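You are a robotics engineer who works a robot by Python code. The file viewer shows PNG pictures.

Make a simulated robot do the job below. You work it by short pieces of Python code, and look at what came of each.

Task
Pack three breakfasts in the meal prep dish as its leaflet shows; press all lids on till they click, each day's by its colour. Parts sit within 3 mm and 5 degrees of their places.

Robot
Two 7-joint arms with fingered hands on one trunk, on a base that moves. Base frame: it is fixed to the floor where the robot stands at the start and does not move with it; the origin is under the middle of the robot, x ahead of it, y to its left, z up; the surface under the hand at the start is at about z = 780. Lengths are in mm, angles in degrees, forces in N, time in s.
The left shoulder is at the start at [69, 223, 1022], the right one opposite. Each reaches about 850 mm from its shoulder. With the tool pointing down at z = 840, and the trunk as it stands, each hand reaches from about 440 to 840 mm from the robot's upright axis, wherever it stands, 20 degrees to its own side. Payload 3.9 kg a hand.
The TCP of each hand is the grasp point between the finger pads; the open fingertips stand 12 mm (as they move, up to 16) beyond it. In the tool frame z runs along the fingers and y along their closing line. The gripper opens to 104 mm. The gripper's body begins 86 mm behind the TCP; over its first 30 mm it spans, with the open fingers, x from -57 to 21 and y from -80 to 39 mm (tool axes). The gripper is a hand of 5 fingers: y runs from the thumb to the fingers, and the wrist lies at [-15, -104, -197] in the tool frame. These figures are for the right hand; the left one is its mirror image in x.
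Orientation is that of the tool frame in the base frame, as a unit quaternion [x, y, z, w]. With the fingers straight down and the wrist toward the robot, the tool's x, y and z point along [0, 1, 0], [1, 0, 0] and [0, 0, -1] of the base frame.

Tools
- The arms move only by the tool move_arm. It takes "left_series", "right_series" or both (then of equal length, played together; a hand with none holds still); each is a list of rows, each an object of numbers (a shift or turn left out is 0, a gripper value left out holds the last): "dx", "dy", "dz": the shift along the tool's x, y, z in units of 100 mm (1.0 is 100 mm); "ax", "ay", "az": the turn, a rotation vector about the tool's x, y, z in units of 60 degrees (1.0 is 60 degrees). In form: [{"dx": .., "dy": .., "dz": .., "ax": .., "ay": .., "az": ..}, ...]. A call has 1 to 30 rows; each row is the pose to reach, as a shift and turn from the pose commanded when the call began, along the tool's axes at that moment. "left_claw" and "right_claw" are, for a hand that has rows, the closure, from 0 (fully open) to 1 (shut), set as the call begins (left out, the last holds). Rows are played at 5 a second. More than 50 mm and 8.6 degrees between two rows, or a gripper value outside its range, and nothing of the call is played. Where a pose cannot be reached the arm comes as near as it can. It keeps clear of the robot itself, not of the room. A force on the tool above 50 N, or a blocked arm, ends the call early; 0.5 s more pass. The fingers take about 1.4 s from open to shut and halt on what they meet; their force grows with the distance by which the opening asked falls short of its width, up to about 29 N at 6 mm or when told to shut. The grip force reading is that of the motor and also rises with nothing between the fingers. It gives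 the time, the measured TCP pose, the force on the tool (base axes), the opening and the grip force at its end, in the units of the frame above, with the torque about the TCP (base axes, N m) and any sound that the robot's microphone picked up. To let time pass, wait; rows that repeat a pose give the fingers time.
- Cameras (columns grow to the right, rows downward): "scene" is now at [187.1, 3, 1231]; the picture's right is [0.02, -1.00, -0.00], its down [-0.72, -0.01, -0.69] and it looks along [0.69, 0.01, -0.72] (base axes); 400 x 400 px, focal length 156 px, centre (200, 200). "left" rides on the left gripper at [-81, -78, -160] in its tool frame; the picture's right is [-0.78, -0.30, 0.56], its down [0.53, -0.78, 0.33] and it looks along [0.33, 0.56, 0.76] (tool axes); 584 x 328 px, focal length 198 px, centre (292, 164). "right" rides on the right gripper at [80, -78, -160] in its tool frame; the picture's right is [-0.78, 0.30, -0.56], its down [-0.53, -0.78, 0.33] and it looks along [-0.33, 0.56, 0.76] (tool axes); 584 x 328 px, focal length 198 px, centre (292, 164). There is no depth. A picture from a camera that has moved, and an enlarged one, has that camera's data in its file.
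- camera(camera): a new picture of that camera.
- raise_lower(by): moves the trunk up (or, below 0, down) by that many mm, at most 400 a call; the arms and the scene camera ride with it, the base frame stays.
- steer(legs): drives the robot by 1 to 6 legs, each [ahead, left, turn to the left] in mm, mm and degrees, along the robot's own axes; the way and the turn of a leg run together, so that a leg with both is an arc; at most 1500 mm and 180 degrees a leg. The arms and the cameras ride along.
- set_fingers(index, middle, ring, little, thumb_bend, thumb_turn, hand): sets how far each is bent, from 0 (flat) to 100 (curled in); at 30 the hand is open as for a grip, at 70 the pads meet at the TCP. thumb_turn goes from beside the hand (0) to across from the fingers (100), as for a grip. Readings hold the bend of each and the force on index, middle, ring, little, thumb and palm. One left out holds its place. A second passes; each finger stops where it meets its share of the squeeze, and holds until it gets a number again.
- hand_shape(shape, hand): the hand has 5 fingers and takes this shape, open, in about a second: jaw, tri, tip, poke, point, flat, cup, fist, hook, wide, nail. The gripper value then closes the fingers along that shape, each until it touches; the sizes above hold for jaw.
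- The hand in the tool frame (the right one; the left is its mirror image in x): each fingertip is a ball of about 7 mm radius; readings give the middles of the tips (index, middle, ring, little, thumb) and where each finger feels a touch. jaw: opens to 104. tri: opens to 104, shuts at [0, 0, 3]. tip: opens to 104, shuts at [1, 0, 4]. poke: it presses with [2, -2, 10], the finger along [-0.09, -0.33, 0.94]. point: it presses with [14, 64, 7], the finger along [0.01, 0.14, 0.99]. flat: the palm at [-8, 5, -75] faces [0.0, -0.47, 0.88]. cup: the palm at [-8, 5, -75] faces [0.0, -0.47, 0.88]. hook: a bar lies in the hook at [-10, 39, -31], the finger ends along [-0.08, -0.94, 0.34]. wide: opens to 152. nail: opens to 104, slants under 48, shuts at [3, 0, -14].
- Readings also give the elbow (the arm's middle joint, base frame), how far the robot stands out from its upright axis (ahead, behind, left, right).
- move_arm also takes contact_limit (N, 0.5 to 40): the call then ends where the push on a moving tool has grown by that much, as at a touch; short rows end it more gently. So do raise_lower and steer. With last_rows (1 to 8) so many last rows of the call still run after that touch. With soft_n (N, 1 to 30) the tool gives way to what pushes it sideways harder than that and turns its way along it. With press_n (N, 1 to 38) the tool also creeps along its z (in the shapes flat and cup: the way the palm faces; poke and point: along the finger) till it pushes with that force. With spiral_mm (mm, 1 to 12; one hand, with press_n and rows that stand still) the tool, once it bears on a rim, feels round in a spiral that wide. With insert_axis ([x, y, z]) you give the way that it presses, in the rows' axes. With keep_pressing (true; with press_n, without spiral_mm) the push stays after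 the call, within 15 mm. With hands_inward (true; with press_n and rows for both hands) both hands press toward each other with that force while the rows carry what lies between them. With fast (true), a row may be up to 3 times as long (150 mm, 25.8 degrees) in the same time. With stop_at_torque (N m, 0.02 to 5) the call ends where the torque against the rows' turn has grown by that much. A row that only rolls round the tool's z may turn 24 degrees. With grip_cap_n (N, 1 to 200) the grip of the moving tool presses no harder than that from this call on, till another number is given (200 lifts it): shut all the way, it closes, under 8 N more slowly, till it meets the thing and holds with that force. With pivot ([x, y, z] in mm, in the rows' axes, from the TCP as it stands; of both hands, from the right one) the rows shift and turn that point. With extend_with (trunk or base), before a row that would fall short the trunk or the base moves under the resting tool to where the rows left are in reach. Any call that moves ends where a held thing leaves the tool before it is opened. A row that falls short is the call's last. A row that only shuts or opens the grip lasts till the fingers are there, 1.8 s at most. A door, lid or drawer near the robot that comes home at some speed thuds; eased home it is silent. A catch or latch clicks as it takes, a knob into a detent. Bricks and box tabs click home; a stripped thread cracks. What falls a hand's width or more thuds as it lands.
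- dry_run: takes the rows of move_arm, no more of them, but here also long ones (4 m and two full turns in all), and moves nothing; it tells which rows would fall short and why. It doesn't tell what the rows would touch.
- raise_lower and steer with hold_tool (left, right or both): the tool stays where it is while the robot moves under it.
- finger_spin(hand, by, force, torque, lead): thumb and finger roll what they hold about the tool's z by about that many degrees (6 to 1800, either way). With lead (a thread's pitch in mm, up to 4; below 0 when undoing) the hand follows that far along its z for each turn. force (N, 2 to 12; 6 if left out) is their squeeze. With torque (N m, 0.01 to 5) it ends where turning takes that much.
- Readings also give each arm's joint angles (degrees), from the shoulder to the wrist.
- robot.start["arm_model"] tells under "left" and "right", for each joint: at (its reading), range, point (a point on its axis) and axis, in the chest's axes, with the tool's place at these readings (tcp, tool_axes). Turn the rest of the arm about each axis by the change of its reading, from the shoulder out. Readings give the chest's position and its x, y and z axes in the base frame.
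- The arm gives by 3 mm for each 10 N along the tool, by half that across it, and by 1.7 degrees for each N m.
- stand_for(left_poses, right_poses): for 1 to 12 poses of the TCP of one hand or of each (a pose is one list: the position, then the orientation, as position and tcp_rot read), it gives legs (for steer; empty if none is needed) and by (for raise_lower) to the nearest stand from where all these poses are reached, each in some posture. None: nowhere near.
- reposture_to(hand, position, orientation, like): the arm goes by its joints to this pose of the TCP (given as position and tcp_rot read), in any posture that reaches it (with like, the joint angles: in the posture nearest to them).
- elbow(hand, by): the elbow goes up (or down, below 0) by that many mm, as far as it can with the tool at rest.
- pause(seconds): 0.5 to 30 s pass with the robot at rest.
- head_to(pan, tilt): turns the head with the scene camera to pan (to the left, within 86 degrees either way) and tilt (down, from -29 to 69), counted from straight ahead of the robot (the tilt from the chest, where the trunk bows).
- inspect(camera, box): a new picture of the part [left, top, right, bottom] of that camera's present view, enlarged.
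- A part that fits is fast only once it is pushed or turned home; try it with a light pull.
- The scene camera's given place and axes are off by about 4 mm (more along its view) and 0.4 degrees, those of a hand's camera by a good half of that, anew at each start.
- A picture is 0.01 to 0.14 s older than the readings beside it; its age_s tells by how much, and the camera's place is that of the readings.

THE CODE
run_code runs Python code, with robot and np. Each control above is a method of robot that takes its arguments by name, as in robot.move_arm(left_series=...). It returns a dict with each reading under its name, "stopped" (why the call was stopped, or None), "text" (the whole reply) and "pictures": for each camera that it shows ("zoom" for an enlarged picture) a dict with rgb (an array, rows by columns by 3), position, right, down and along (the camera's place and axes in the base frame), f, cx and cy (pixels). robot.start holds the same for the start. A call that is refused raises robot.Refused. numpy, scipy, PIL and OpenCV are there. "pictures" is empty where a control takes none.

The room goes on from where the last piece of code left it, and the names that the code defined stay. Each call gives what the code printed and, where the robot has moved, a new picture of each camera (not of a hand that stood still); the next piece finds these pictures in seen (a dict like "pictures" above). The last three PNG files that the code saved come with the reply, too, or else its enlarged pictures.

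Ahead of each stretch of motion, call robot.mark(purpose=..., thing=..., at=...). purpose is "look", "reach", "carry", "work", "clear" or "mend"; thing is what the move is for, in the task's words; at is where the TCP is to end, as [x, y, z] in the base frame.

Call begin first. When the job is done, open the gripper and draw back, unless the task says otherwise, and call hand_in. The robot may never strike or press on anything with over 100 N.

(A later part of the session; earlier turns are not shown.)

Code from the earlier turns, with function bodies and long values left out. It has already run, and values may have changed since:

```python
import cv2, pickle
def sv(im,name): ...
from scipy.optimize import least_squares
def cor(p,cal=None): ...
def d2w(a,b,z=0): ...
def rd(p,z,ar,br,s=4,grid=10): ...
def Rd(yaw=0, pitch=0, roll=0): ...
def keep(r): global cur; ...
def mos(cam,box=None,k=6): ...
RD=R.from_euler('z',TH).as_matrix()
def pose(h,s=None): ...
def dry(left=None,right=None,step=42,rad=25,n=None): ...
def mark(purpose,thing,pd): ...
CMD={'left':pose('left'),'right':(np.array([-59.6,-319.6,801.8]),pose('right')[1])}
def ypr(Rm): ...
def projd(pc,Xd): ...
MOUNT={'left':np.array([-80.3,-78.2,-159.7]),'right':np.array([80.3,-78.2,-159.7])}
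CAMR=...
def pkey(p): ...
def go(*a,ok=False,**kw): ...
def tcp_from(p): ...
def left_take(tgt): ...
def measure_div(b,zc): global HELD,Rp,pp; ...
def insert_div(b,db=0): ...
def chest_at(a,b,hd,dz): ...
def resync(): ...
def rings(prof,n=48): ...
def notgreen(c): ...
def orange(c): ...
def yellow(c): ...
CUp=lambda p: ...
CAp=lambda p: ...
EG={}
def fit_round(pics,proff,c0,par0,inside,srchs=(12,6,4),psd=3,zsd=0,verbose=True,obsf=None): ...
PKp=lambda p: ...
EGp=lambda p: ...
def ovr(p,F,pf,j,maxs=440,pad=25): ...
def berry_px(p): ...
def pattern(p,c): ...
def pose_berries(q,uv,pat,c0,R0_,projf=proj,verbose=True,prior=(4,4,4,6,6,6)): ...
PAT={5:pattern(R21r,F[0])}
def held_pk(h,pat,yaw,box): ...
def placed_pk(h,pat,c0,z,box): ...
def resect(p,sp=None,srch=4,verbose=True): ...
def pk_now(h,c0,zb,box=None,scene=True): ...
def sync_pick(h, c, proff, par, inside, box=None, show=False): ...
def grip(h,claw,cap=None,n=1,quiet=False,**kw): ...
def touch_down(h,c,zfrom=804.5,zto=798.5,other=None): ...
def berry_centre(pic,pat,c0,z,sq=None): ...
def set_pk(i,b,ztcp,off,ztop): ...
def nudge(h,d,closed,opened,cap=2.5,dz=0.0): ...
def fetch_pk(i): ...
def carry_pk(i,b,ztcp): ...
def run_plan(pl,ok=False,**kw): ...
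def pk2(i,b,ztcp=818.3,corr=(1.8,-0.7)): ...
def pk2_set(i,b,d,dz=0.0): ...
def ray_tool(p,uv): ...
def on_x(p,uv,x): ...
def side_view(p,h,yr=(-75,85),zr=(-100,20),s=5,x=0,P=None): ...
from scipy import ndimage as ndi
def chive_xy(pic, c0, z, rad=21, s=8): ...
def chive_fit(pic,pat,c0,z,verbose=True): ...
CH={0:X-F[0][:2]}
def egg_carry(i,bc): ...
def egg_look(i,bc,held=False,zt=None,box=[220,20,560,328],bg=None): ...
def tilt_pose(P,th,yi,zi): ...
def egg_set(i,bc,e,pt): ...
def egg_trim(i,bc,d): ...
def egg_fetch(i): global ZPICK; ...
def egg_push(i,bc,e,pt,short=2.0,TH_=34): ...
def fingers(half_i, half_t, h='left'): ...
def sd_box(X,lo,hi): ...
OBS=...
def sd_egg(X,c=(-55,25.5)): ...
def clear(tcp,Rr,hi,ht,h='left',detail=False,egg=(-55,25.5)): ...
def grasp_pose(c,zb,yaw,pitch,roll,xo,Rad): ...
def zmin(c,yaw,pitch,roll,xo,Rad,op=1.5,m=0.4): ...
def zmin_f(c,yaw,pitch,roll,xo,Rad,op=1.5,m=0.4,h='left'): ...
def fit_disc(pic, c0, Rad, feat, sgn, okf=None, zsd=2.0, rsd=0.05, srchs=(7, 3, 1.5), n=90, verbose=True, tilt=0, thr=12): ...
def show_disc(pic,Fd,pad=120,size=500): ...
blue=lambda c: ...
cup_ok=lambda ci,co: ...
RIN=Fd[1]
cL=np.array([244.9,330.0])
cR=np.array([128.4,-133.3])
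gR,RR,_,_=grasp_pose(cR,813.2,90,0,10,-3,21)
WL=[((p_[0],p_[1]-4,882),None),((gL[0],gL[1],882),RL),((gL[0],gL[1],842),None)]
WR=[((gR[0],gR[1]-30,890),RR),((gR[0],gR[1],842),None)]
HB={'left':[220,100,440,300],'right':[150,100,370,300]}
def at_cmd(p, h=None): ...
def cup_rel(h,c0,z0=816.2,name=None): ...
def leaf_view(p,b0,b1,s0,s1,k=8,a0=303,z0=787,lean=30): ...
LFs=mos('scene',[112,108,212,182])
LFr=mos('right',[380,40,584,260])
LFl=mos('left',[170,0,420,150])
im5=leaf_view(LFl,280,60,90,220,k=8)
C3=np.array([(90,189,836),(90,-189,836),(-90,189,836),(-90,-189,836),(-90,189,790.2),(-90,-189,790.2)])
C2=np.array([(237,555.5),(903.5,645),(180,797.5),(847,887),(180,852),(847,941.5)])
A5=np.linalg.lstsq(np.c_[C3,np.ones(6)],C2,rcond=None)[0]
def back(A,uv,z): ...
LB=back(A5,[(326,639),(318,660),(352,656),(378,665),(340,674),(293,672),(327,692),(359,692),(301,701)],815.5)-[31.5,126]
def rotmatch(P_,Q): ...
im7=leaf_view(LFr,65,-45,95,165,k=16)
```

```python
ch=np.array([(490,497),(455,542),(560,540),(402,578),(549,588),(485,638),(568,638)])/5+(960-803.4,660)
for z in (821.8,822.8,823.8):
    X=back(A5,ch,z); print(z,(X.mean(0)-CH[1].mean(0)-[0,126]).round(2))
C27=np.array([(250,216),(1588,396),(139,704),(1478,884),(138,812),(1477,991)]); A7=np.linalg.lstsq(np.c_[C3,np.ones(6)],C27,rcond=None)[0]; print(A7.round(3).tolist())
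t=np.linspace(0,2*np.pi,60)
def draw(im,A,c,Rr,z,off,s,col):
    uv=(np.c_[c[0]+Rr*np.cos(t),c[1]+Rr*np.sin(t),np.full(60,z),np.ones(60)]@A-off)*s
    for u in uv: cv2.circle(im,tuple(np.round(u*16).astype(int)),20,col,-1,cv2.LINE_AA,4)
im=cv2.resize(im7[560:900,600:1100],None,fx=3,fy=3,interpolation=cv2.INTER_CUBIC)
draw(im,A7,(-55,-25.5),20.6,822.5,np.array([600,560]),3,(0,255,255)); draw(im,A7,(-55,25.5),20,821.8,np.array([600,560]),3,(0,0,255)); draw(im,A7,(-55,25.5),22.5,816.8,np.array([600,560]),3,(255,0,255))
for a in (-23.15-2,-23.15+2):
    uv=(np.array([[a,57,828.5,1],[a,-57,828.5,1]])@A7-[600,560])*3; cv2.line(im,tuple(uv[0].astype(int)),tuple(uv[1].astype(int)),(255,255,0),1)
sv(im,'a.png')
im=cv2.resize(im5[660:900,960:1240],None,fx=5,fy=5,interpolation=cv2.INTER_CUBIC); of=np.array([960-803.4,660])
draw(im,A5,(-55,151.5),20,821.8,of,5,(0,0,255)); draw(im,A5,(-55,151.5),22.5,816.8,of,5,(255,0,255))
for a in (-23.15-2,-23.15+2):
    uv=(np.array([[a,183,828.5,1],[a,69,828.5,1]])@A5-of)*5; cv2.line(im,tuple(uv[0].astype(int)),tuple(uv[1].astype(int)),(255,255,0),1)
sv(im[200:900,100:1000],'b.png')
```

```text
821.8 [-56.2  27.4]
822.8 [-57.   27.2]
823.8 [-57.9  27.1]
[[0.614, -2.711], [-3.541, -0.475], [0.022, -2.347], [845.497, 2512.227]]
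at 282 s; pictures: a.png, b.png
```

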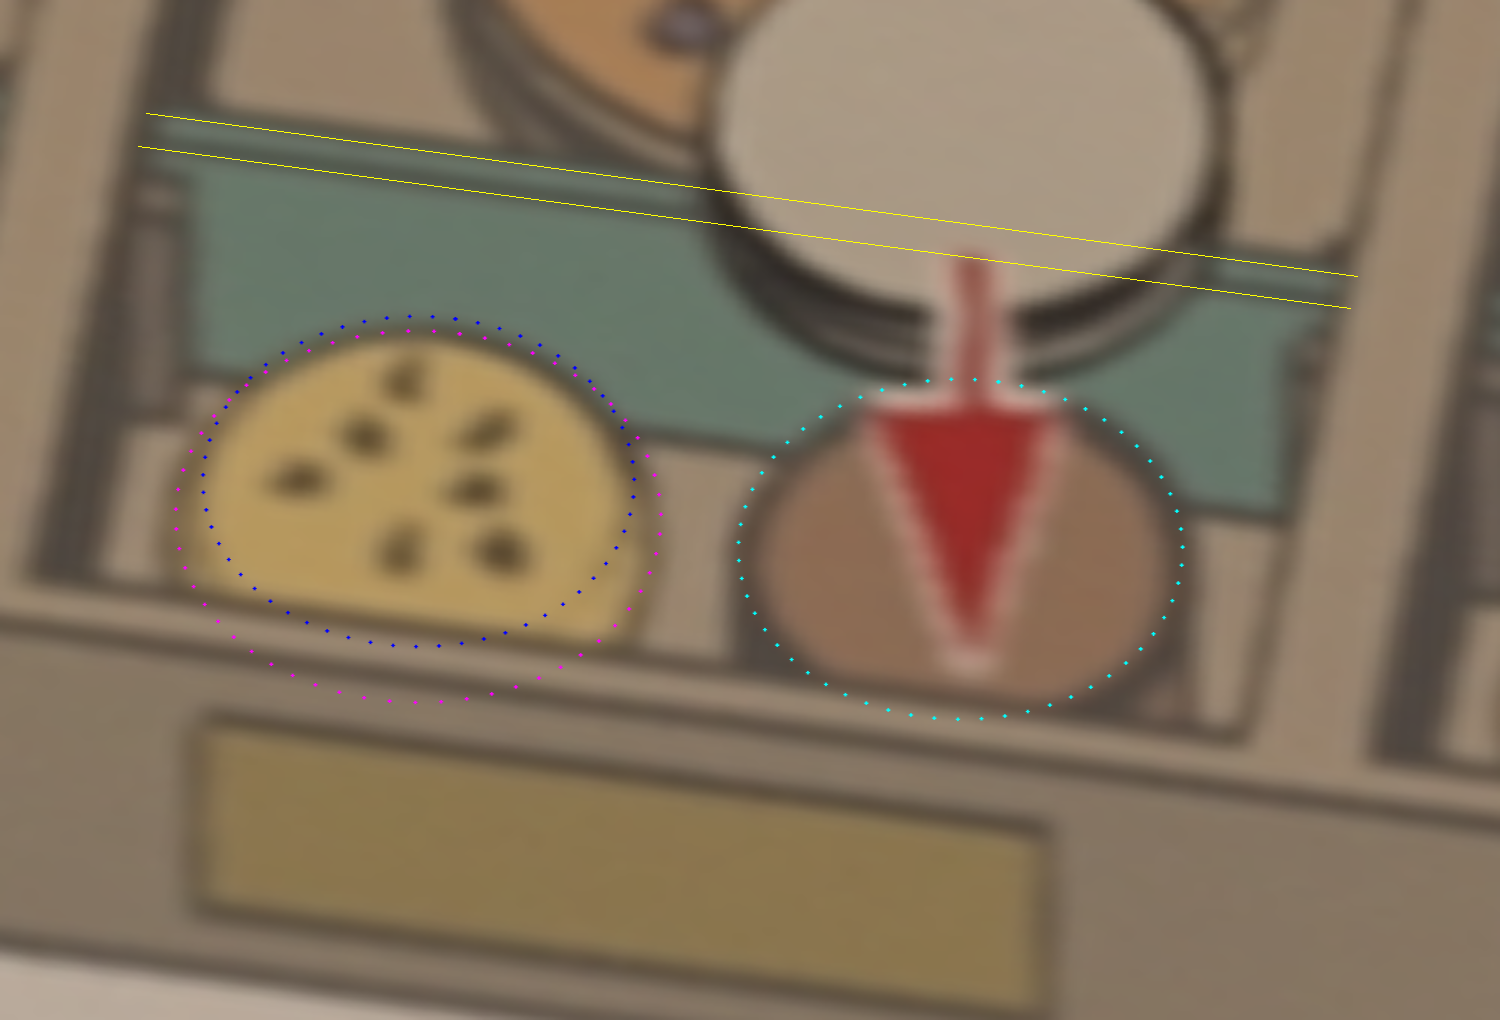

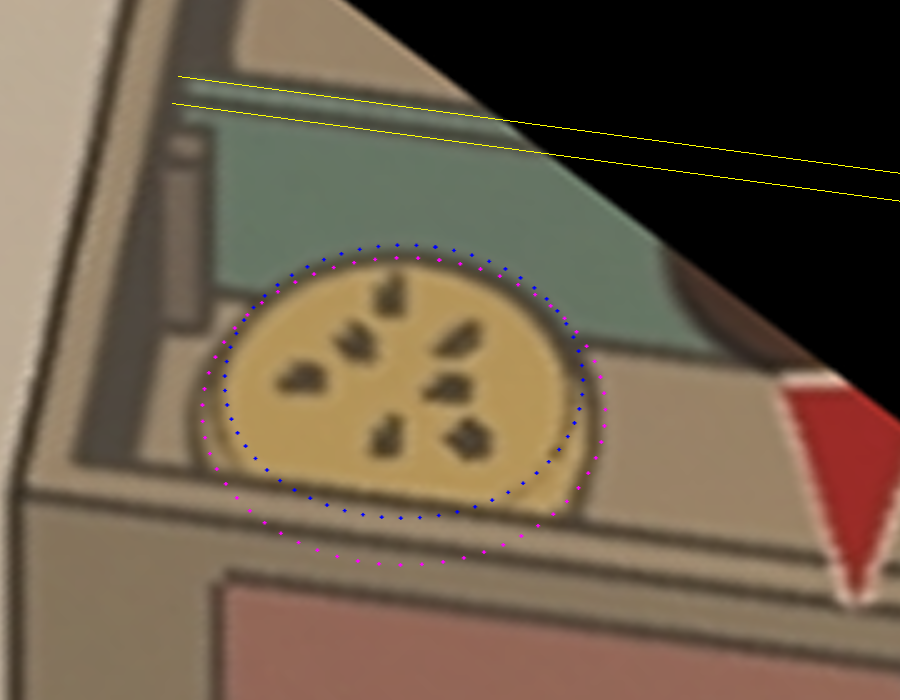

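```python
def line_centres(G,P2,N2,w):
    # centres of dark lines across the normals N2 at the points P2 (half-depth crossings); w: search half width in px
    d=np.arange(-2*w,2*w+.01,w/12); out=np.full(len(P2),np.nan)
    for k,(p,n) in enumerate(zip(P2,N2)):
        tt=np.array([-n[1],n[0]]); g=np.mean([ndi.map_coordinates(G,[(p[1]+d*n[1]+s*tt[1]),(p[0]+d*n[0]+s*tt[0])],order=1) for s in(-w/3,0,w/3)],0)
        m=np.abs(d)<=w*0.8; j=np.where(m)[0][g[m].argmin()]
        lo,hi=max(0,j-14),min(len(d)-1,j+14); L,Rr=g[lo:j+1].max(),g[j:hi+1].max()
        if min(L,Rr)-g[j]<8: continue
        i=j
        while g[i]<(L+g[j])/2: i-=1
        xl=np.interp((L+g[j])/2,[g[i+1],g[i]],[d[i+1],d[i]]); i=j
        while g[i]<(Rr+g[j])/2: i+=1
        xr=np.interp((Rr+g[j])/2,[g[i-1],g[i]],[d[i-1],d[i]]); out[k]=(xl+xr)/2
    return out
def seg_res(G,A,p0,p1,w,n=25):
    X=np.linspace(p0,p1,n); P2=np.c_[X,np.ones(n)]@A; t_=P2[-1]-P2[0]; t_/=np.linalg.norm(t_); N=np.tile([t_[1],-t_[0]],(n,1))
    e=line_centres(G,P2,N,w); return X,P2,N,e
def fit_panel(im,A,w,segs):
    G=im.astype(float)[...,:2].mean(2); A=A.copy(); A[2]=A[2]/abs(A[2,1])*np.hypot(A[0,1],A[1,1])/np.tan(np.radians(50))*1.0
    return G
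SEG=[((90,180,836),(90,-180,836)),((-90,180,836),(-90,-180,836)),((80,189,836),(-80,189,836)),((80,-189,836),(-80,-189,836))]+[((a,b+50,836),(a,b-50,836)) for a in(84,-84) for b in(126,0,-126)]+[((78,b-57,836),(-78,b-57,836)) for b in(126,0,-126)]
def refit(im,A,w):
    G=im.astype(float)[...,:2].mean(2); A=A.copy()
    for it in range(2):
        M=[];y=[]
        for p0,p1 in SEG:
            X,P2,N,e=seg_res(G,A,p0,p1,w); k=np.isfinite(e)&(np.abs(e-np.nanmedian(e))<w/3)
            M.append(np.c_[X[k,0]*N[k,0],X[k,1]*N[k,0],N[k,0],X[k,0]*N[k,1],X[k,1]*N[k,1],N[k,1]]); y.append(e[k])
            if it: print(round(np.nanmedian(e)/np.hypot(*A[:2,0]),2),end=' ')
        x=np.linalg.lstsq(np.vstack(M),np.concatenate(y),rcond=None)[0]; A[0]+=x[[0,3]]; A[1]+=x[[1,4]]; A[3]+=x[[2,5]]
    s=np.hypot(A[0,0],A[1,0]); print('\n az',np.degrees(np.arctan2(A[0,0],-A[1,0])).round(2),'sin el',(np.hypot(A[0,1],A[1,1])/s).round(4))
    zs=np.hypot(A[0,1],A[1,1])/np.tan(np.radians(50)); A[3]+=836*A[2]; A[2]=[0,-zs]; A[3]-=836*A[2]
    for nm,p0,p1 in [('dish foot',(-90,180,790),(-90,-180,790)),('back floor',(84,50,796),(84,25,796)),('back floor',(84,-30,796),(84,-45,796)),('div top back',(-21,50,828.5),(-21,25,828.5)),('div top front',(-25,45,828.5),(-25,10,828.5)),('div foot',(-25,3,796),(-25,-8,796))]:
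        X,P2,N,e=seg_res(G,A,p0,p1,w); print('  ',nm,'up by (mm of z)',round(np.nanmedian(e)/zs,2),end=';')
    print(); return A,G
def arc_fit(G,A,c,Rr,z,angs,w,rsd=0.5):
    x=np.zeros(3); t_=np.radians(angs)
    for it in range(2):
        X=np.c_[c[0]+x[0]+(Rr+x[2])*np.cos(t_),c[1]+x[1]+(Rr+x[2])*np.sin(t_),np.full(len(t_),z),np.ones(len(t_))]; P2=X@A
        T=np.c_[-np.sin(t_),np.cos(t_)]@A[:2]; N=np.c_[-T[:,1],T[:,0]]/np.linalg.norm(T,axis=1)[:,None]; e=line_centres(G,P2,N,w); k=np.isfinite(e)
        J=np.c_[N@A[0],N@A[1],((np.c_[np.cos(t_),np.sin(t_)]@A[:2])*N).sum(1)][k]; s=np.hypot(*A[:2,0])
        d=least_squares(lambda d:np.r_[(J@d-e[k])/s/0.3,(x[2]+d[2])/rsd],np.zeros(3),loss='soft_l1').x; x+=d
    return (np.array(c)+x[:2]).round(2).tolist(),round(Rr+x[2],2),int(k.sum())
im5b=leaf_view(LFl,280,60,90,220,k=16); A,G=refit(im5b,A5*2+np.array([[0,0],[0,0],[0,0],[.5,.5]]),7)
print('pancakes',[arc_fit(G,A,(31.5,b),37,814,np.arange(-70,71,5),7,2) for b in(126,0,-126)])
# panel 6 is the same drawing shifted: find the shift on the rim lines that are in view
A6=A.copy(); A6[3]+=[803.4*2,0]; M=[];y=[]
for p0,p1 in [((-90,180,836),(-90,80,836)),((-84,175,836),(-84,80,836)),((0,189,836),(-80,189,836))]:
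    X,P2,N,e=seg_res(G,A6,p0,p1,7); k=np.isfinite(e); M.append(N[k]); y.append(e[k])
sh=np.linalg.lstsq(np.vstack(M),np.concatenate(y),rcond=None)[0]; A6[3]+=sh; print(sh)
print('egg top',arc_fit(G,A6,(-56.3,152),20,821,np.arange(-45,66,5),7,0.3),'egg widest',arc_fit(G,A6,(-56.3,152),22.5,816,np.r_[np.arange(-110,-70,5),np.arange(85,125,5)],7,0.3))
for nm,b0 in (('6',165),('7',65)):
    im=leaf_view(LFr,b0,b0-110,95,165,k=16); A_=A7.copy()
    if nm=='6': A_[3]+=[-14,0]
    A_,G_=refit(im,A_,9)
    print(nm,'egg',[arc_fit(G_,A_,(-56.3,b+26),20,821,np.arange(-45,66,5),9,0.3) for b in(126,0,-126)])
    if nm=='7': print('cup',[arc_fit(G_,A_,(-56.3,b-26),20.3,822,np.r_[np.arange(-120,-25,5),np.arange(40,130,5)],9,1) for b in(126,0,-126)])
```

```text
0.02 0.0 0.07 0.89 -0.02 0.0 0.01 0.02 0.01 -0.0 -0.04 -0.07 0.01 
 az 10.05 sin el 0.7654
   dish foot up by (mm of z) -0.01;   back floor up by (mm of z) 0.01;   back floor up by (mm of z) -0.01;   div top back up by (mm of z) 1.3;   div top front up by (mm of z) -1.83;   div foot up by (mm of z) 0.73;
pancakes [([32.44, 125.92], np.float64(36.63), 28), ([32.56, -0.14], np.float64(36.57), 29), ([32.66, -126.21], np.float64(36.48), 29)]
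[-0.2 -0.4]
egg top ([-56.14, 151.96], np.float64(19.96), 23) egg widest ([-57.06, 151.88], np.float64(22.38), 15)
0.1 -0.22 0.32 1.5 -0.12 -0.01 -0.0 0.12 0.06 0.02 0.07 -0.19 -0.12 
 az 9.92 sin el 0.7661
   dish foot up by (mm of z) 0.3;   back floor up by (mm of z) 0.24;   back floor up by (mm of z) 0.19;   div top back up by (mm of z) -3.93;   div top front up by (mm of z) 0.82;   div foot up by (mm of z) 0.88;
6 egg [([-55.71, 151.53], np.float64(20.01), 13), ([-55.89, 26.03], np.float64(20.16), 16), ([-56.02, -100.01], np.float64(20.14), 17)]
0.04 -0.15 0.17 1.55 0.0 -0.02 -0.02 0.07 0.02 0.02 -0.13 -0.15 -0.04 
 az 9.97 sin el 0.7668
   dish foot up by (mm of z) 0.11;   back floor up by (mm of z) 0.13;   back floor up by (mm of z) 0.09;   div top back up by (mm of z) -3.98;   div top front up by (mm of z) 0.81;   div foot up by (mm of z) 0.79;
7 egg [([-56.22, 152.27], np.float64(20.19), 22), ([-56.26, 26.2], np.float64(20.16), 22), ([-56.21, -99.92], np.float64(20.07), 22)]
cup [([-56.72, 99.88], np.float64(20.45), 36), ([-56.72, -26.14], np.float64(20.5), 36), ([-56.7, -152.29], np.float64(20.42), 36)]
at 282 s; pictures: none, as the robot has not moved
```

```python
full=np.r_[np.arange(-90,91,5),np.arange(185,265,5)]
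print('p5',[arc_fit(G,A,(32.3,b),36.6,814,full,7,2) for b in(126,0,-126)])
print('p7',[arc_fit(G_,A_,(32.3,b),36.6,814,np.arange(-90,120,5),9,2) for b in(126,0,-126)])
im=cv2.resize(im5b[1260:1600,900:1300],None,fx=4,fy=4,interpolation=cv2.INTER_CUBIC); of=np.array([900,1260])-0.375
draw(im,A,(32.3,0),36.6,814,of,4,(0,0,255)); draw(im,A,(32.3,0),38,809.5,of,4,(255,0,255)); draw(im,A,(32.3,0),38,800.5,of,4,(0,255,0)); sv(im,'a.png')
# berries
LBp=back(A5,[(326,639),(318,660),(352,656),(378,665),(340,674),(293,672),(327,692),(359,692),(301,701)],814.5); th=np.radians(-280); Pr=PAT[0]@np.array([[np.cos(th),np.sin(th)],[-np.sin(th),np.cos(th)]]); print(LBp.mean(0)-Pr.mean(0))
sv(leaf_view(LFr,170,-60,165,260,k=8),'b.png')
```

```text
p5 [([32.2, 125.83], np.float64(36.91), 52), ([32.25, -0.18], np.float64(36.88), 52), ([32.29, -126.26], np.float64(36.86), 53)]
p7 [([31.36, 125.74], np.float64(37.54), 41), ([31.35, -0.44], np.float64(37.55), 41), ([31.37, -126.57], np.float64(37.51), 41)]
[ 33.4 126.4]
at 282 s; pictures: a.png, b.png
```

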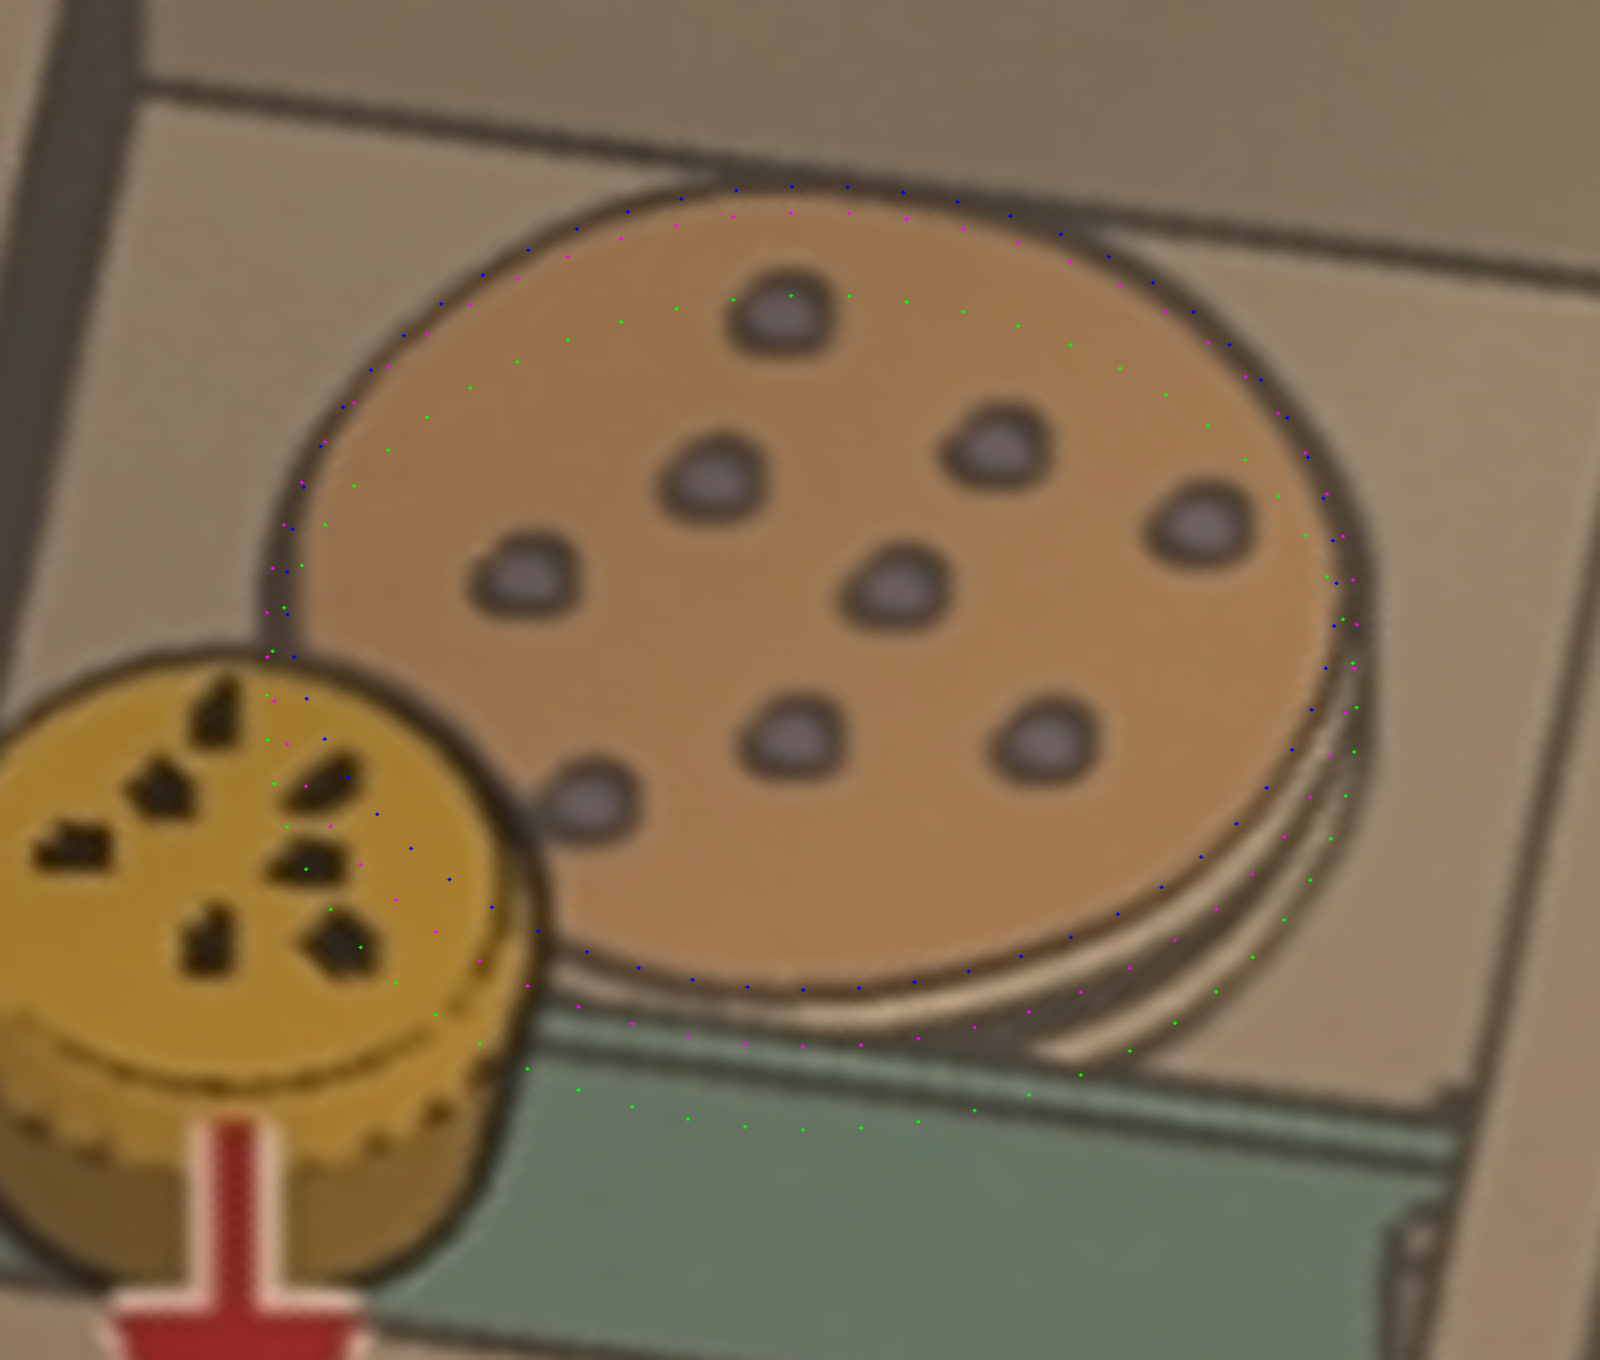

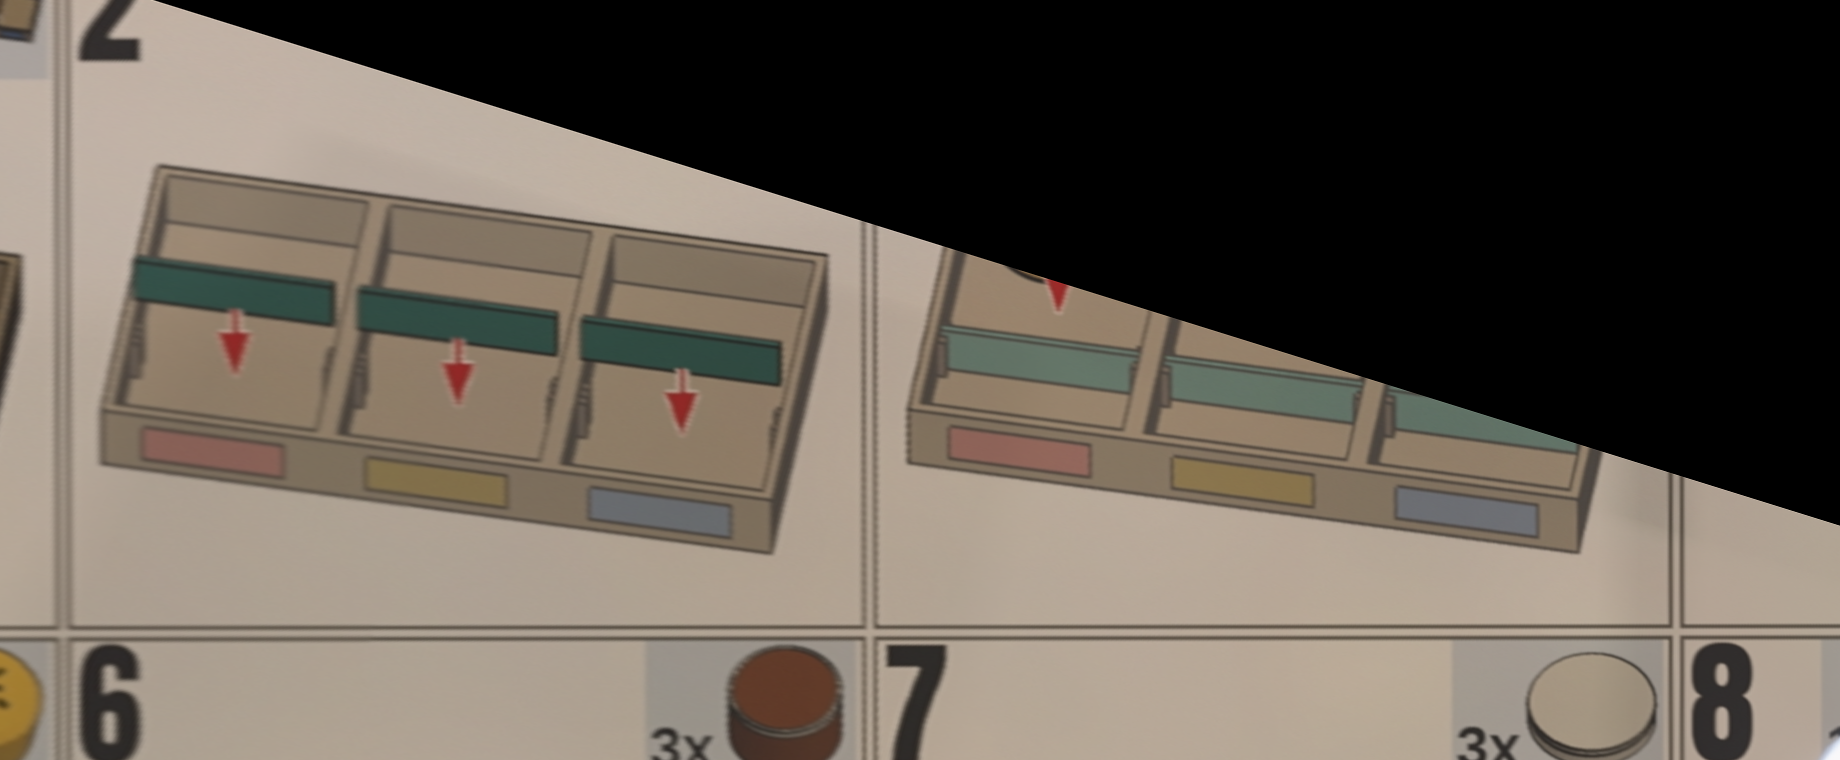

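```python
ZF=796.2; EA,EB=-56.3,26.0; CA_,CB_=-56.4,-26.0
ps=mos('scene',[125,160,255,255]); psr=resect(ps); pq=mos('right',[0,0,330,260]); pqr=resect(pq)
for b in (126,0,-126):
    print(b); t_,th=chive_fit(psr,CH[1],np.array([EA,b+EB]),ZF+25.9)
    F=fit_round([psr],EGp,(-55,b+25.5,ZF),EG[1][1],yellow,psd=0.1,srchs=(6,4),verbose=False); print('  scene',(F[0][:2]-[EA,b+EB]).round(2).tolist())
    F=fit_round([pqr],EGp,(-55,b+25.5,ZF),EG[1][1],yellow,psd=0.1,srchs=(6,4),verbose=False); print('  right',(F[0][:2]-[EA,b+EB]).round(2).tolist())
    try: chive_fit(pqr,CH[1],np.array([EA,b+EB]),ZF+25.9)
    except Exception as e: print('  no chives')
sv(rd(psr,828.5,(-45,-5),(-195,195),s=4.5,grid=0),'a.png')
```

```text
resect scene 55 corr [ 0.  -0.1  0.2]
resect right 46 corr [ 1.  -1.4  0. ]
126
 chives 7 stretch [0.999, 0.996] turn 1.8 off [1.95, 0.84]
  scene [2.47, -0.6]
  right [2.21, -0.49]
 chives 7 stretch [1.007, 1.001] turn 1.9 off [0.15, 3.16]
0
 chives 7 stretch [0.991, 0.988] turn -2.3 off [0.14, 1.44]
  scene [0.25, 0.33]
  right [0.47, 0.14]
 chives 7 stretch [1.005, 1.0] turn -2.1 off [-1.62, 3.14]
-126
 chives 7 stretch [0.993, 0.985] turn -3.0 off [1.43, -0.87]
  scene [1.53, -1.45]
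  right [1.91, -1.77]
 chives 7 stretch [1.003, 0.995] turn -3.1 off [-0.16, 0.19]
at 282 s; pictures: a.png
```

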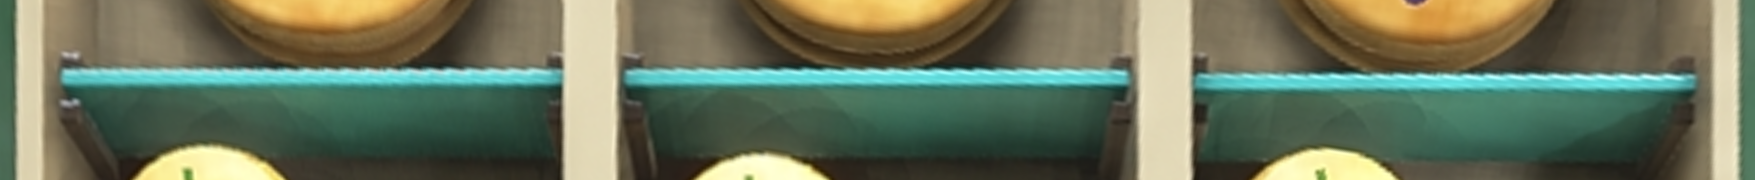

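```python
EA,EB=-56.7,26.0; CA_,CB_=-56.7,-26.0
CUP1=np.array([244.9,330.0]); CUP2=np.array([128.4,-133.3])
for h in ('left','right'): CMD[h]=((CMD[h][0]+pose(h)[0])/2+(pose(h)[0]-CMD[h][0])*0.3,CMD[h][1])
iL=np.array([-34.0,128.5,817.5]); iR=np.array([-35.0,-124.7,817.5]); tL=iL+[0,47,4]; tR=iR+[0,-47,4]
pl_,pr_=CMD['left'][0],CMD['right'][0]
WL=[((pl_[0]-10,pl_[1]-5,874),None),((tL[0],tL[1],874),Rd(-90)),((tL[0],tL[1],849),None)]
WR=[((pr_[0],pr_[1],874),None),((tR[0],tR[1],874),Rd(90)),((tR[0],tR[1],849),None)]
dry(left=WL+[(tL,None)],right=WR+[(tR,None)],rad=18)
mark('mend','egg bite',tL)
go(left=WL,right=WR,rad=18,hold=1,left_claw=0.22,right_claw=0.22)
FB={'left':[200,20,584,328],'right':[0,20,384,328]}
def locate(h):
    p=mos(h,FB[h]); pr=resect(p); pt,Rt=tcp_from(pr); print(h,'tcp',pt,ypr(Rt),'cmd',CMD[h][0],'read',pose(h)[0]); CMD[h]=(pt,CMD[h][1]); return pr,Rt
for h in ('left','right'): pr,Rt=locate(h); sv(cv2.resize(pr['rgb'],None,fx=.35,fy=.35,interpolation=cv2.INTER_AREA),h+'.png')
```

```text
13 rows: every row is in reach
left fingertips at the last pose, as now bent (base frame): [[490.0, 168.0, 818.0], [511.0, 203.0, 869.0], [528.0, 200.0, 877.0], [540.0, 197.0, 883.0], [514.0, 235.0, 818.0]]
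right fingertips at the last pose, as now bent (base frame): [[400.0, -93.0, 817.0], [396.0, -133.0, 868.0], [410.0, -141.0, 876.0], [420.0, -145.0, 882.0], [377.0, -160.0, 818.0]]
t 286.3 stopped: None []
  left [-35.4 175.1 849.5] [-90.    0.1  -0.1] F [ 1.   0.7 -0.4] M [0.04, 0.0, 0.01] gap 82.0 ff [0.0, 0.0, 0.1, 0.0, 0.0, 0.1] 
     q [39.3, 60.1, -54.7, 113.8, 90.1, -61.0, -47.1] elbow [-231.   498.6 1061.8] 
     tips [[0.6, 47.1, 3.9], [7.5, -3.6, -48.3], [24.4, -7.3, -56.9], [36.8, -8.4, -62.2], [-0.5, -47.8, 2.7]]
  right [ -34.2 -170.3  848.4] [89.7 -0.3  0.4] F [0.1 0.3 0.2] M [-0.01, -0.02, 0.01] gap 81.3 ff [0.1, 0.1, 0.1, 0.1, 0.0, 0.1] 
     q [67.9, 55.5, -87.5, 106.2, 102.4, -52.7, -54.5] elbow [-229.4 -480.9 1114.8] 
     tips [[0.4, 46.2, 3.3], [-9.2, -3.8, -46.5], [-24.6, -6.9, -55.0], [-36.0, -7.9, -61.2], [0.2, -47.9, 3.0]]
  | left joints allow a turn about the tool's z of: [170.0, -120.0]
  | right joints allow a turn about the tool's z of: [180.0, -150.0]
resect left 37 corr [-0.9  1.2  0.2]
left tcp [-36.2 175.7 850.1] [-90.2   0.3   0. ] cmd [-34.  175.5 849. ] read [-35.4 175.1 849.5]
resect right 40 corr [ 0.7 -0.5  0.9]
right tcp [ -34.4 -171.1  849.1] [89.7 -0.2  0.3] cmd [ -35.  -171.7  849. ] read [ -34.2 -170.3  848.4]
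at 286 s; pictures: scene, right, left, left.png, right.png
```

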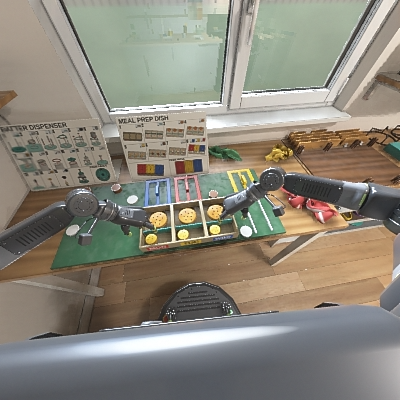

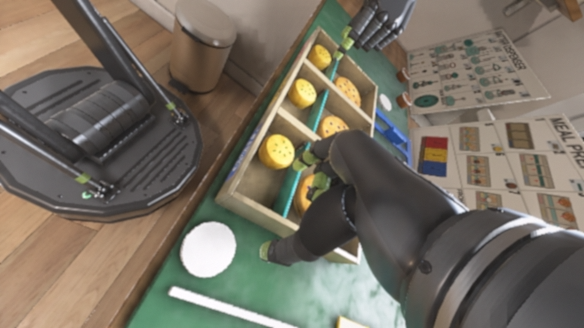

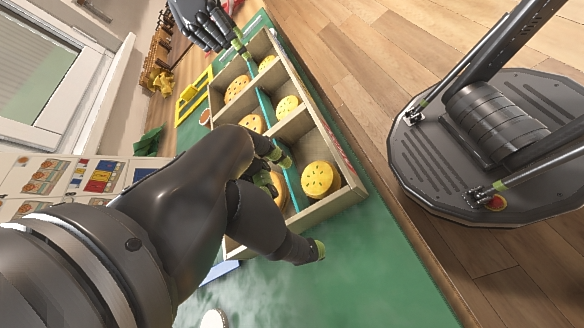

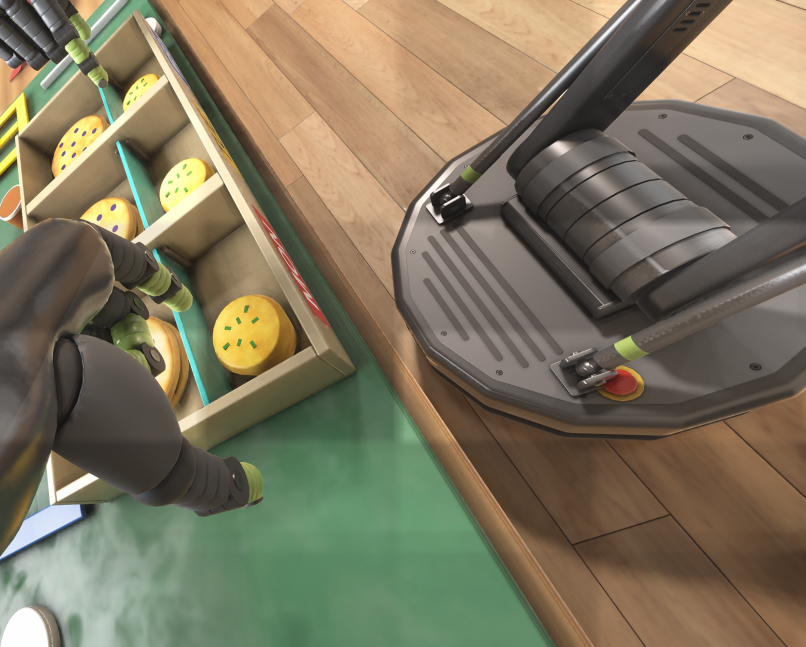

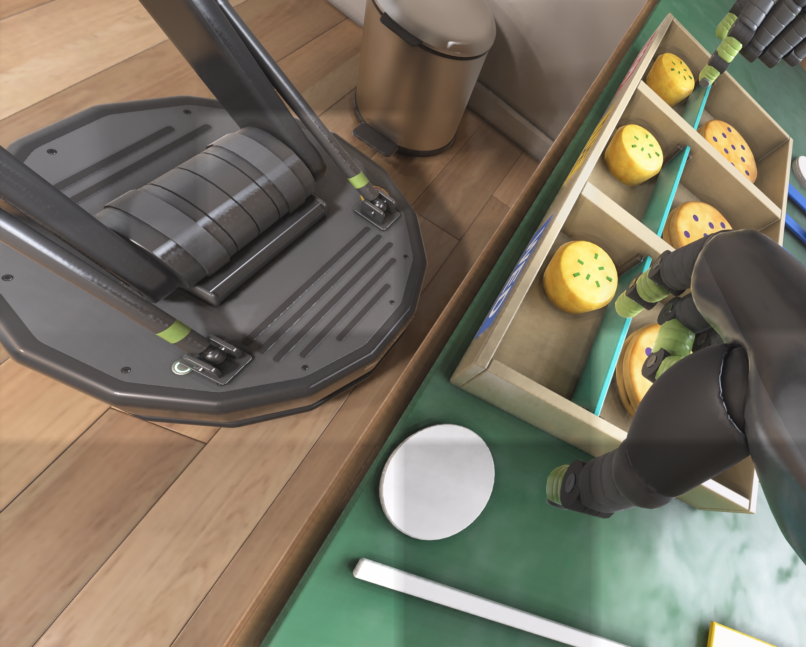

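```python
go(left=[(tL+[-0.3,0,0],Rd(-90))],right=[(tR,Rd(90))],step=9,quiet=True,contact_limit=3)
def egg_now(h,bc):
    pr,Rt=locate(h); F=fit_round([pr],EGp,(-55,bc+25.5,ZF),EG[1][1],yellow,psd=0.1,srchs=(6,4),verbose=False)
    t_,th=chive_fit(pr,CH[1]-[0.72,-0.69],np.array([EA,bc+EB]),ZF+27.4)
    ix=CMD[h][0]+Rt@[0,47,3.9]; print('  egg off',(F[0][:2]-[EA,bc+EB]).round(2).tolist(),'index',(ix-[0,bc,0]).round(1),'rho',np.linalg.norm(ix[:2]-F[0][:2]).round(1),cur[h+'_finger forces'])
    sv(ovr(pr,F,EGp,0,450,150),h+'.png'); return F[0],ix
eL,ixL=egg_now('left',126); eR,ixR=egg_now('right',-126)
```

```text
resect left 26 corr [-0.1  1.7 -0.7]
left tcp [-33.7 174.5 821. ] [-90.2   0.4  -0. ] cmd [-34.3 175.5 821.5] read [-34.  175.  821.7]
 chives 7 stretch [0.995, 0.99] turn 1.9 off [2.53, -0.06]
  egg off [2.62, -0.11] index [-33.9   1.5 817.4] rho 31.7 [0.1, 0.0, 0.1, 0.1, 0.0, 0.0]
resect right 25 corr [ 0.3 -0.6  0.1]
right tcp [ -35.1 -171.6  823.1] [89.7 -0.2  0.3] cmd [ -35.  -171.7  821.5] read [ -35.3 -171.8  822.6]
 chives 7 stretch [0.996, 0.988] turn -3.1 off [1.92, -1.21]
  egg off [1.93, -1.58] index [-34.9   1.3 819.1] rho 30.5 [0.0, 0.0, 0.0, 0.0, 0.1, 0.0]
at 288 s; pictures: scene, right, left, left.png, right.png
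```

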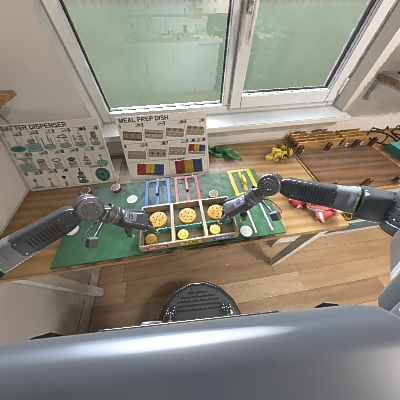

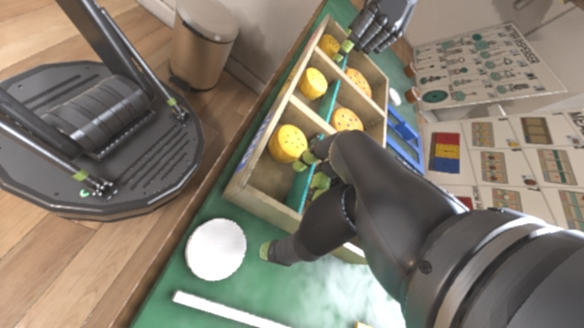

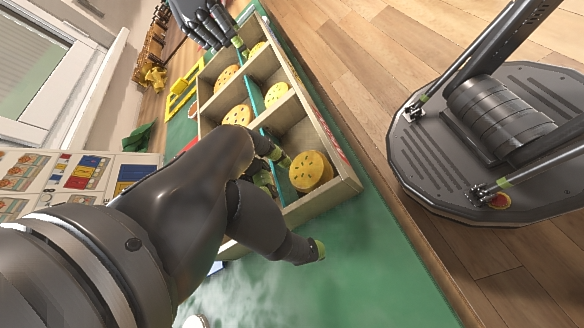

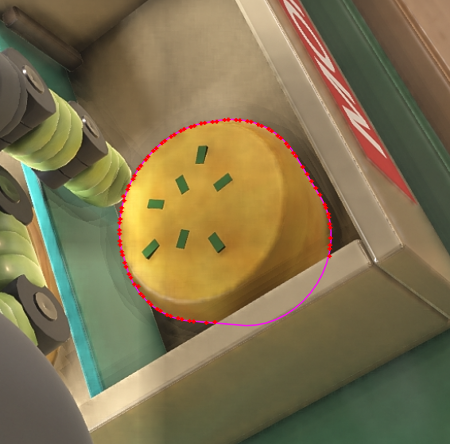

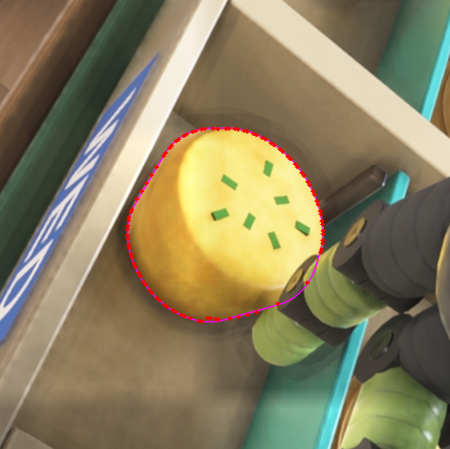

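```python
def rows_to(h,pts):
    p0,R0_=CMD[h]; return [dict(zip(('dx','dy','dz'),[float(round(v,5)) for v in R0_.T@(np.array(p)-p0)/100])) for p in pts]
L0_,R0_=CMD['left'][0],CMD['right'][0]
l1=L0_+[1.5,4.3,0]; l2=l1+[-3.2,0.7,0]; r1=R0_+[1.1,2.6,-1.5]; r2=r1+[-1.6,2.0,0]
run_plan({'left_series':rows_to('left',[l1,l1,(l1+l2)/2,l2,l2]),'right_series':rows_to('right',[r1,r1,(r1+r2)/2,r2,r2])})
eL,ixL=egg_now('left',126); eR,ixR=egg_now('right',-126)
```

```text
resect left 21 corr [0.5 0.8 0.8]
left tcp [-35.6 180.4 821.3] [-90.1   0.2   0. ] cmd [-35.4 179.5 821. ] read [-34.8 179.8 820.5]
 chives 7 stretch [1.0, 0.993] turn -0.1 off [0.79, 0.88]
  egg off [0.87, 0.85] index [-35.7   7.4 817.6] rho 28.0 [0.2, 0.1, 0.0, 0.0, 0.1, 0.0]
resect right 23 corr [-0.8 -0.8 -0.4]
right tcp [ -35.7 -167.9  820.7] [89.6 -0.2  0.3] cmd [ -35.6 -167.   821.6] read [ -35.1 -167.3  820.5]
 chives 7 stretch [0.996, 0.992] turn -1.3 off [-0.63, 1.48]
  egg off [-0.53, 1.03] index [-35.4   5.1 816.6] rho 30.9 [0.0, 0.1, 0.0, 0.0, 0.0, 0.0]
at 289 s; pictures: scene, right, left, left.png, right.png
```

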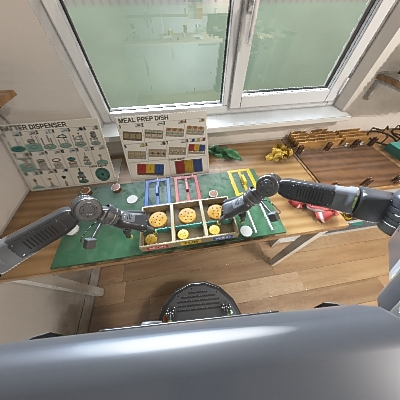

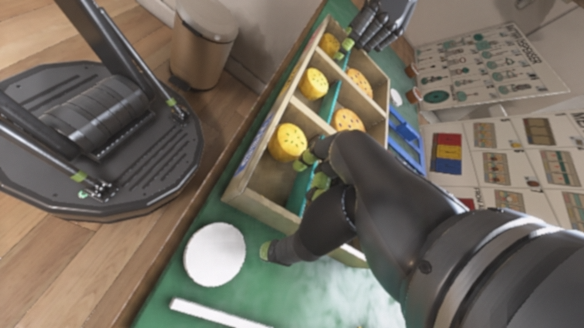

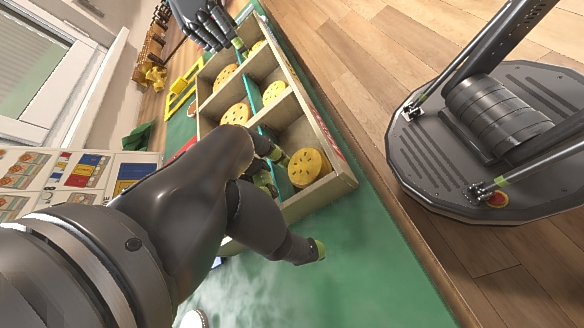

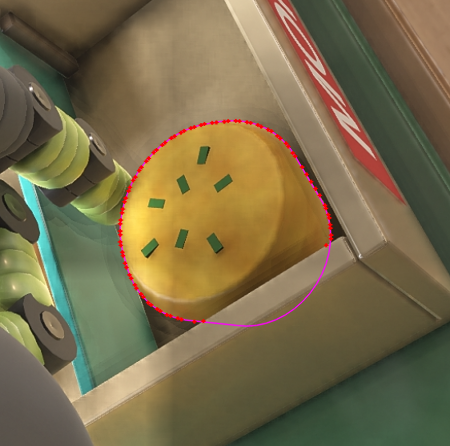

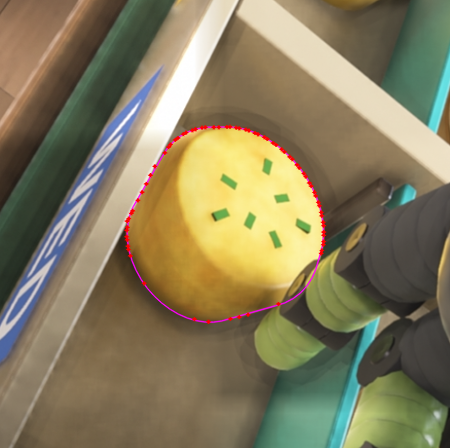

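```python
OBS['div']=((-24.7,-57,796),(-21,57,828.5)); OBS['rib']=((-30.3,-57,796),(-16,-52,826.3))
def sd_egg(X,c=None,_f=sd_egg): return _f(X,(-56.7,26.3))
for Rad in (21.0,24.1):
  for c in ((-56.7,-26),(-56.7,-25.2),(-57.0,-24.6)):
    res=[(zmin_f(c,y,0,r,xo,Rad,m=0.7),y,r,xo) for y in (-53,-50,-47,-44) for r in (-16,-10) for xo in (1.5,3,4.5)]; res.sort()
    print('L',Rad,c,[tuple(round(v,1) for v in r) for r in res[:3]])
    res=[(zmin_f(c,y,0,r,xo,Rad,m=0.7,h='right'),y,r,xo) for y in (127,130,133,136) for r in (16,10) for xo in (-1.5,-3,-4.5)]; res.sort()
    print('R',Rad,c,[tuple(round(v,1) for v in r) for r in res[:3]])
```

```text
L 21.0 (-56.7, -26) [(828.6, -47, -10, 4.5), (828.7, -47, -16, 3), (828.8, -50, -16, 4.5)]
R 21.0 (-56.7, -26) [(829.5, 130, 16, -4.5), (829.6, 130, 10, -4.5), (829.6, 133, 16, -4.5)]
L 21.0 (-56.7, -25.2) [(827.6, -47, -16, 3), (827.6, -50, -16, 4.5), (827.7, -50, -10, 4.5)]
R 21.0 (-56.7, -25.2) [(827.6, 130, 16, -4.5), (827.6, 130, 10, -4.5), (828.8, 127, 16, -3)]
L 21.0 (-57.0, -24.6) [(826.6, -50, -10, 4.5), (826.8, -50, -16, 4.5), (827.3, -50, -16, 3)]
R 21.0 (-57.0, -24.6) [(826.7, 130, 10, -4.5), (826.9, 130, 16, -4.5), (827.1, 127, 10, -4.5)]
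L 24.1 (-56.7, -26) [(833.1, -50, -16, 4.5), (833.8, -47, -16, 4.5), (833.9, -50, -10, 4.5)]
R 24.1 (-56.7, -26) [(832.9, 130, 16, -4.5), (833.0, 130, 10, -4.5), (834.1, 133, 16, -4.5)]
L 24.1 (-56.7, -25.2) [(832.2, -50, -16, 4.5), (832.2, -50, -10, 4.5), (833.8, -47, -16, 4.5)]
R 24.1 (-56.7, -25.2) [(832.4, 130, 10, -4.5), (832.4, 130, 16, -4.5), (833.4, 130, 16, -3)]
L 24.1 (-57.0, -24.6) [(831.5, -50, -16, 4.5), (831.5, -50, -10, 4.5), (833.0, -53, -16, 4.5)]
R 24.1 (-57.0, -24.6) [(831.8, 130, 10, -4.5), (831.8, 130, 16, -4.5), (832.2, 127, 10, -4.5)]
at 289 s; pictures: none, as the robot has not moved
```

```python
GP={'left':(-12,4.0),'right':(12,-4.0)}
def cup_pose(h,c,zb,yaw,Rad=21): t,Rr,_,_=grasp_pose(c,zb,yaw,0,GP[h][0],GP[h][1],Rad); return t,Rr
gL,RL=cup_pose('left',CUP1,813.2,-30); gR,RR=cup_pose('right',CUP2,813.2,90)
pl_,pr_=CMD['left'][0],CMD['right'][0]
WL=[((pl_[0]+0.5,pl_[1]-7,872),None),((gL[0],gL[1],872),RL),((gL[0],gL[1],838),None)]
WR=[((pr_[0],pr_[1]-7,872),None),((gR[0],gR[1],872),RR),((gR[0],gR[1],838),None)]
dry(left=WL,right=WR,rad=18)
mark('reach','syrup cup',gR)
go(left=WL,right=WR,rad=18,hold=1,quiet=True)
(cl1,cl2),(cr1,cr2)=cup_rel('left',CUP1),cup_rel('right',CUP2)
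cl=(cl1+cl2)/2; cr=(cr1+cr2)/2
gL,RL=cup_pose('left',cl,cl[2]-3.2,-30); gR,RR=cup_pose('right',cr,cr[2]-3.2,90)
go(left=[(gL,RL)],right=[(gR,RR)],step=9,left_claw=0.49,right_claw=0.49,quiet=True)
for h,c_,g in (('left',cl,gL),('right',cr,gR)):
    a_,b_=cup_rel(h,c_,c_[2],name=h+'.png'); print(h,'cup moved in the hand frame by',((a_+b_)/2-c_).round(1),'in tool',(CMD[h][1].T@((a_+b_)/2-CMD[h][0])).round(1),'wanted',(CMD[h][1].T@(c_-CMD[h][0])).round(1))
```

```text
13 rows: every row is in reach
left fingertips at the last pose, as now bent (base frame): [[852.0, 220.0, 833.0], [832.0, 272.0, 882.0], [844.0, 286.0, 886.0], [854.0, 295.0, 890.0], [790.0, 293.0, 834.0]]
right fingertips at the last pose, as now bent (base frame): [[575.0, -100.0, 833.0], [576.0, -155.0, 881.0], [592.0, -163.0, 885.0], [603.0, -168.0, 889.0], [544.0, -190.0, 834.0]]
 disc n 90 med 0.02 c [245.06, 330.41, 818.47] R 19.3 
n [96] med 0.08 c [245.5 330.3 791.4] par [20.6 21.1 26. ]
 disc n 90 med 0.01 c [128.45, -134.58, 818.34] R 19.3 
n [87] med 0.05 c [ 128.7 -134.4  791.9] par [20.6 21.1 26. ]
 disc n 90 med 0.02 c [245.19, 331.18, 817.59] R 19.29 
n [98] med 0.09 c [245.8 331.1 790.2] par [20.6 21.1 26. ]
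left cup moved in the hand frame by [ 0.2  0.8 -1. ] in tool [-3.6 -0.2  1.9] wanted [-4.6  0.   1.1]
 disc n 90 med 0.02 c [128.31, -134.99, 817.73] R 19.29 
n [87] med 0.09 c [ 128.5 -134.8  791.1] par [20.6 21.1 26. ]
right cup moved in the hand frame by [-0.1 -0.4 -0.7] in tool [ 4.6 -0.4  1.7] wanted [4.6 0.  1.1]
at 294 s; pictures: scene, right, left, left.png, right.png
```

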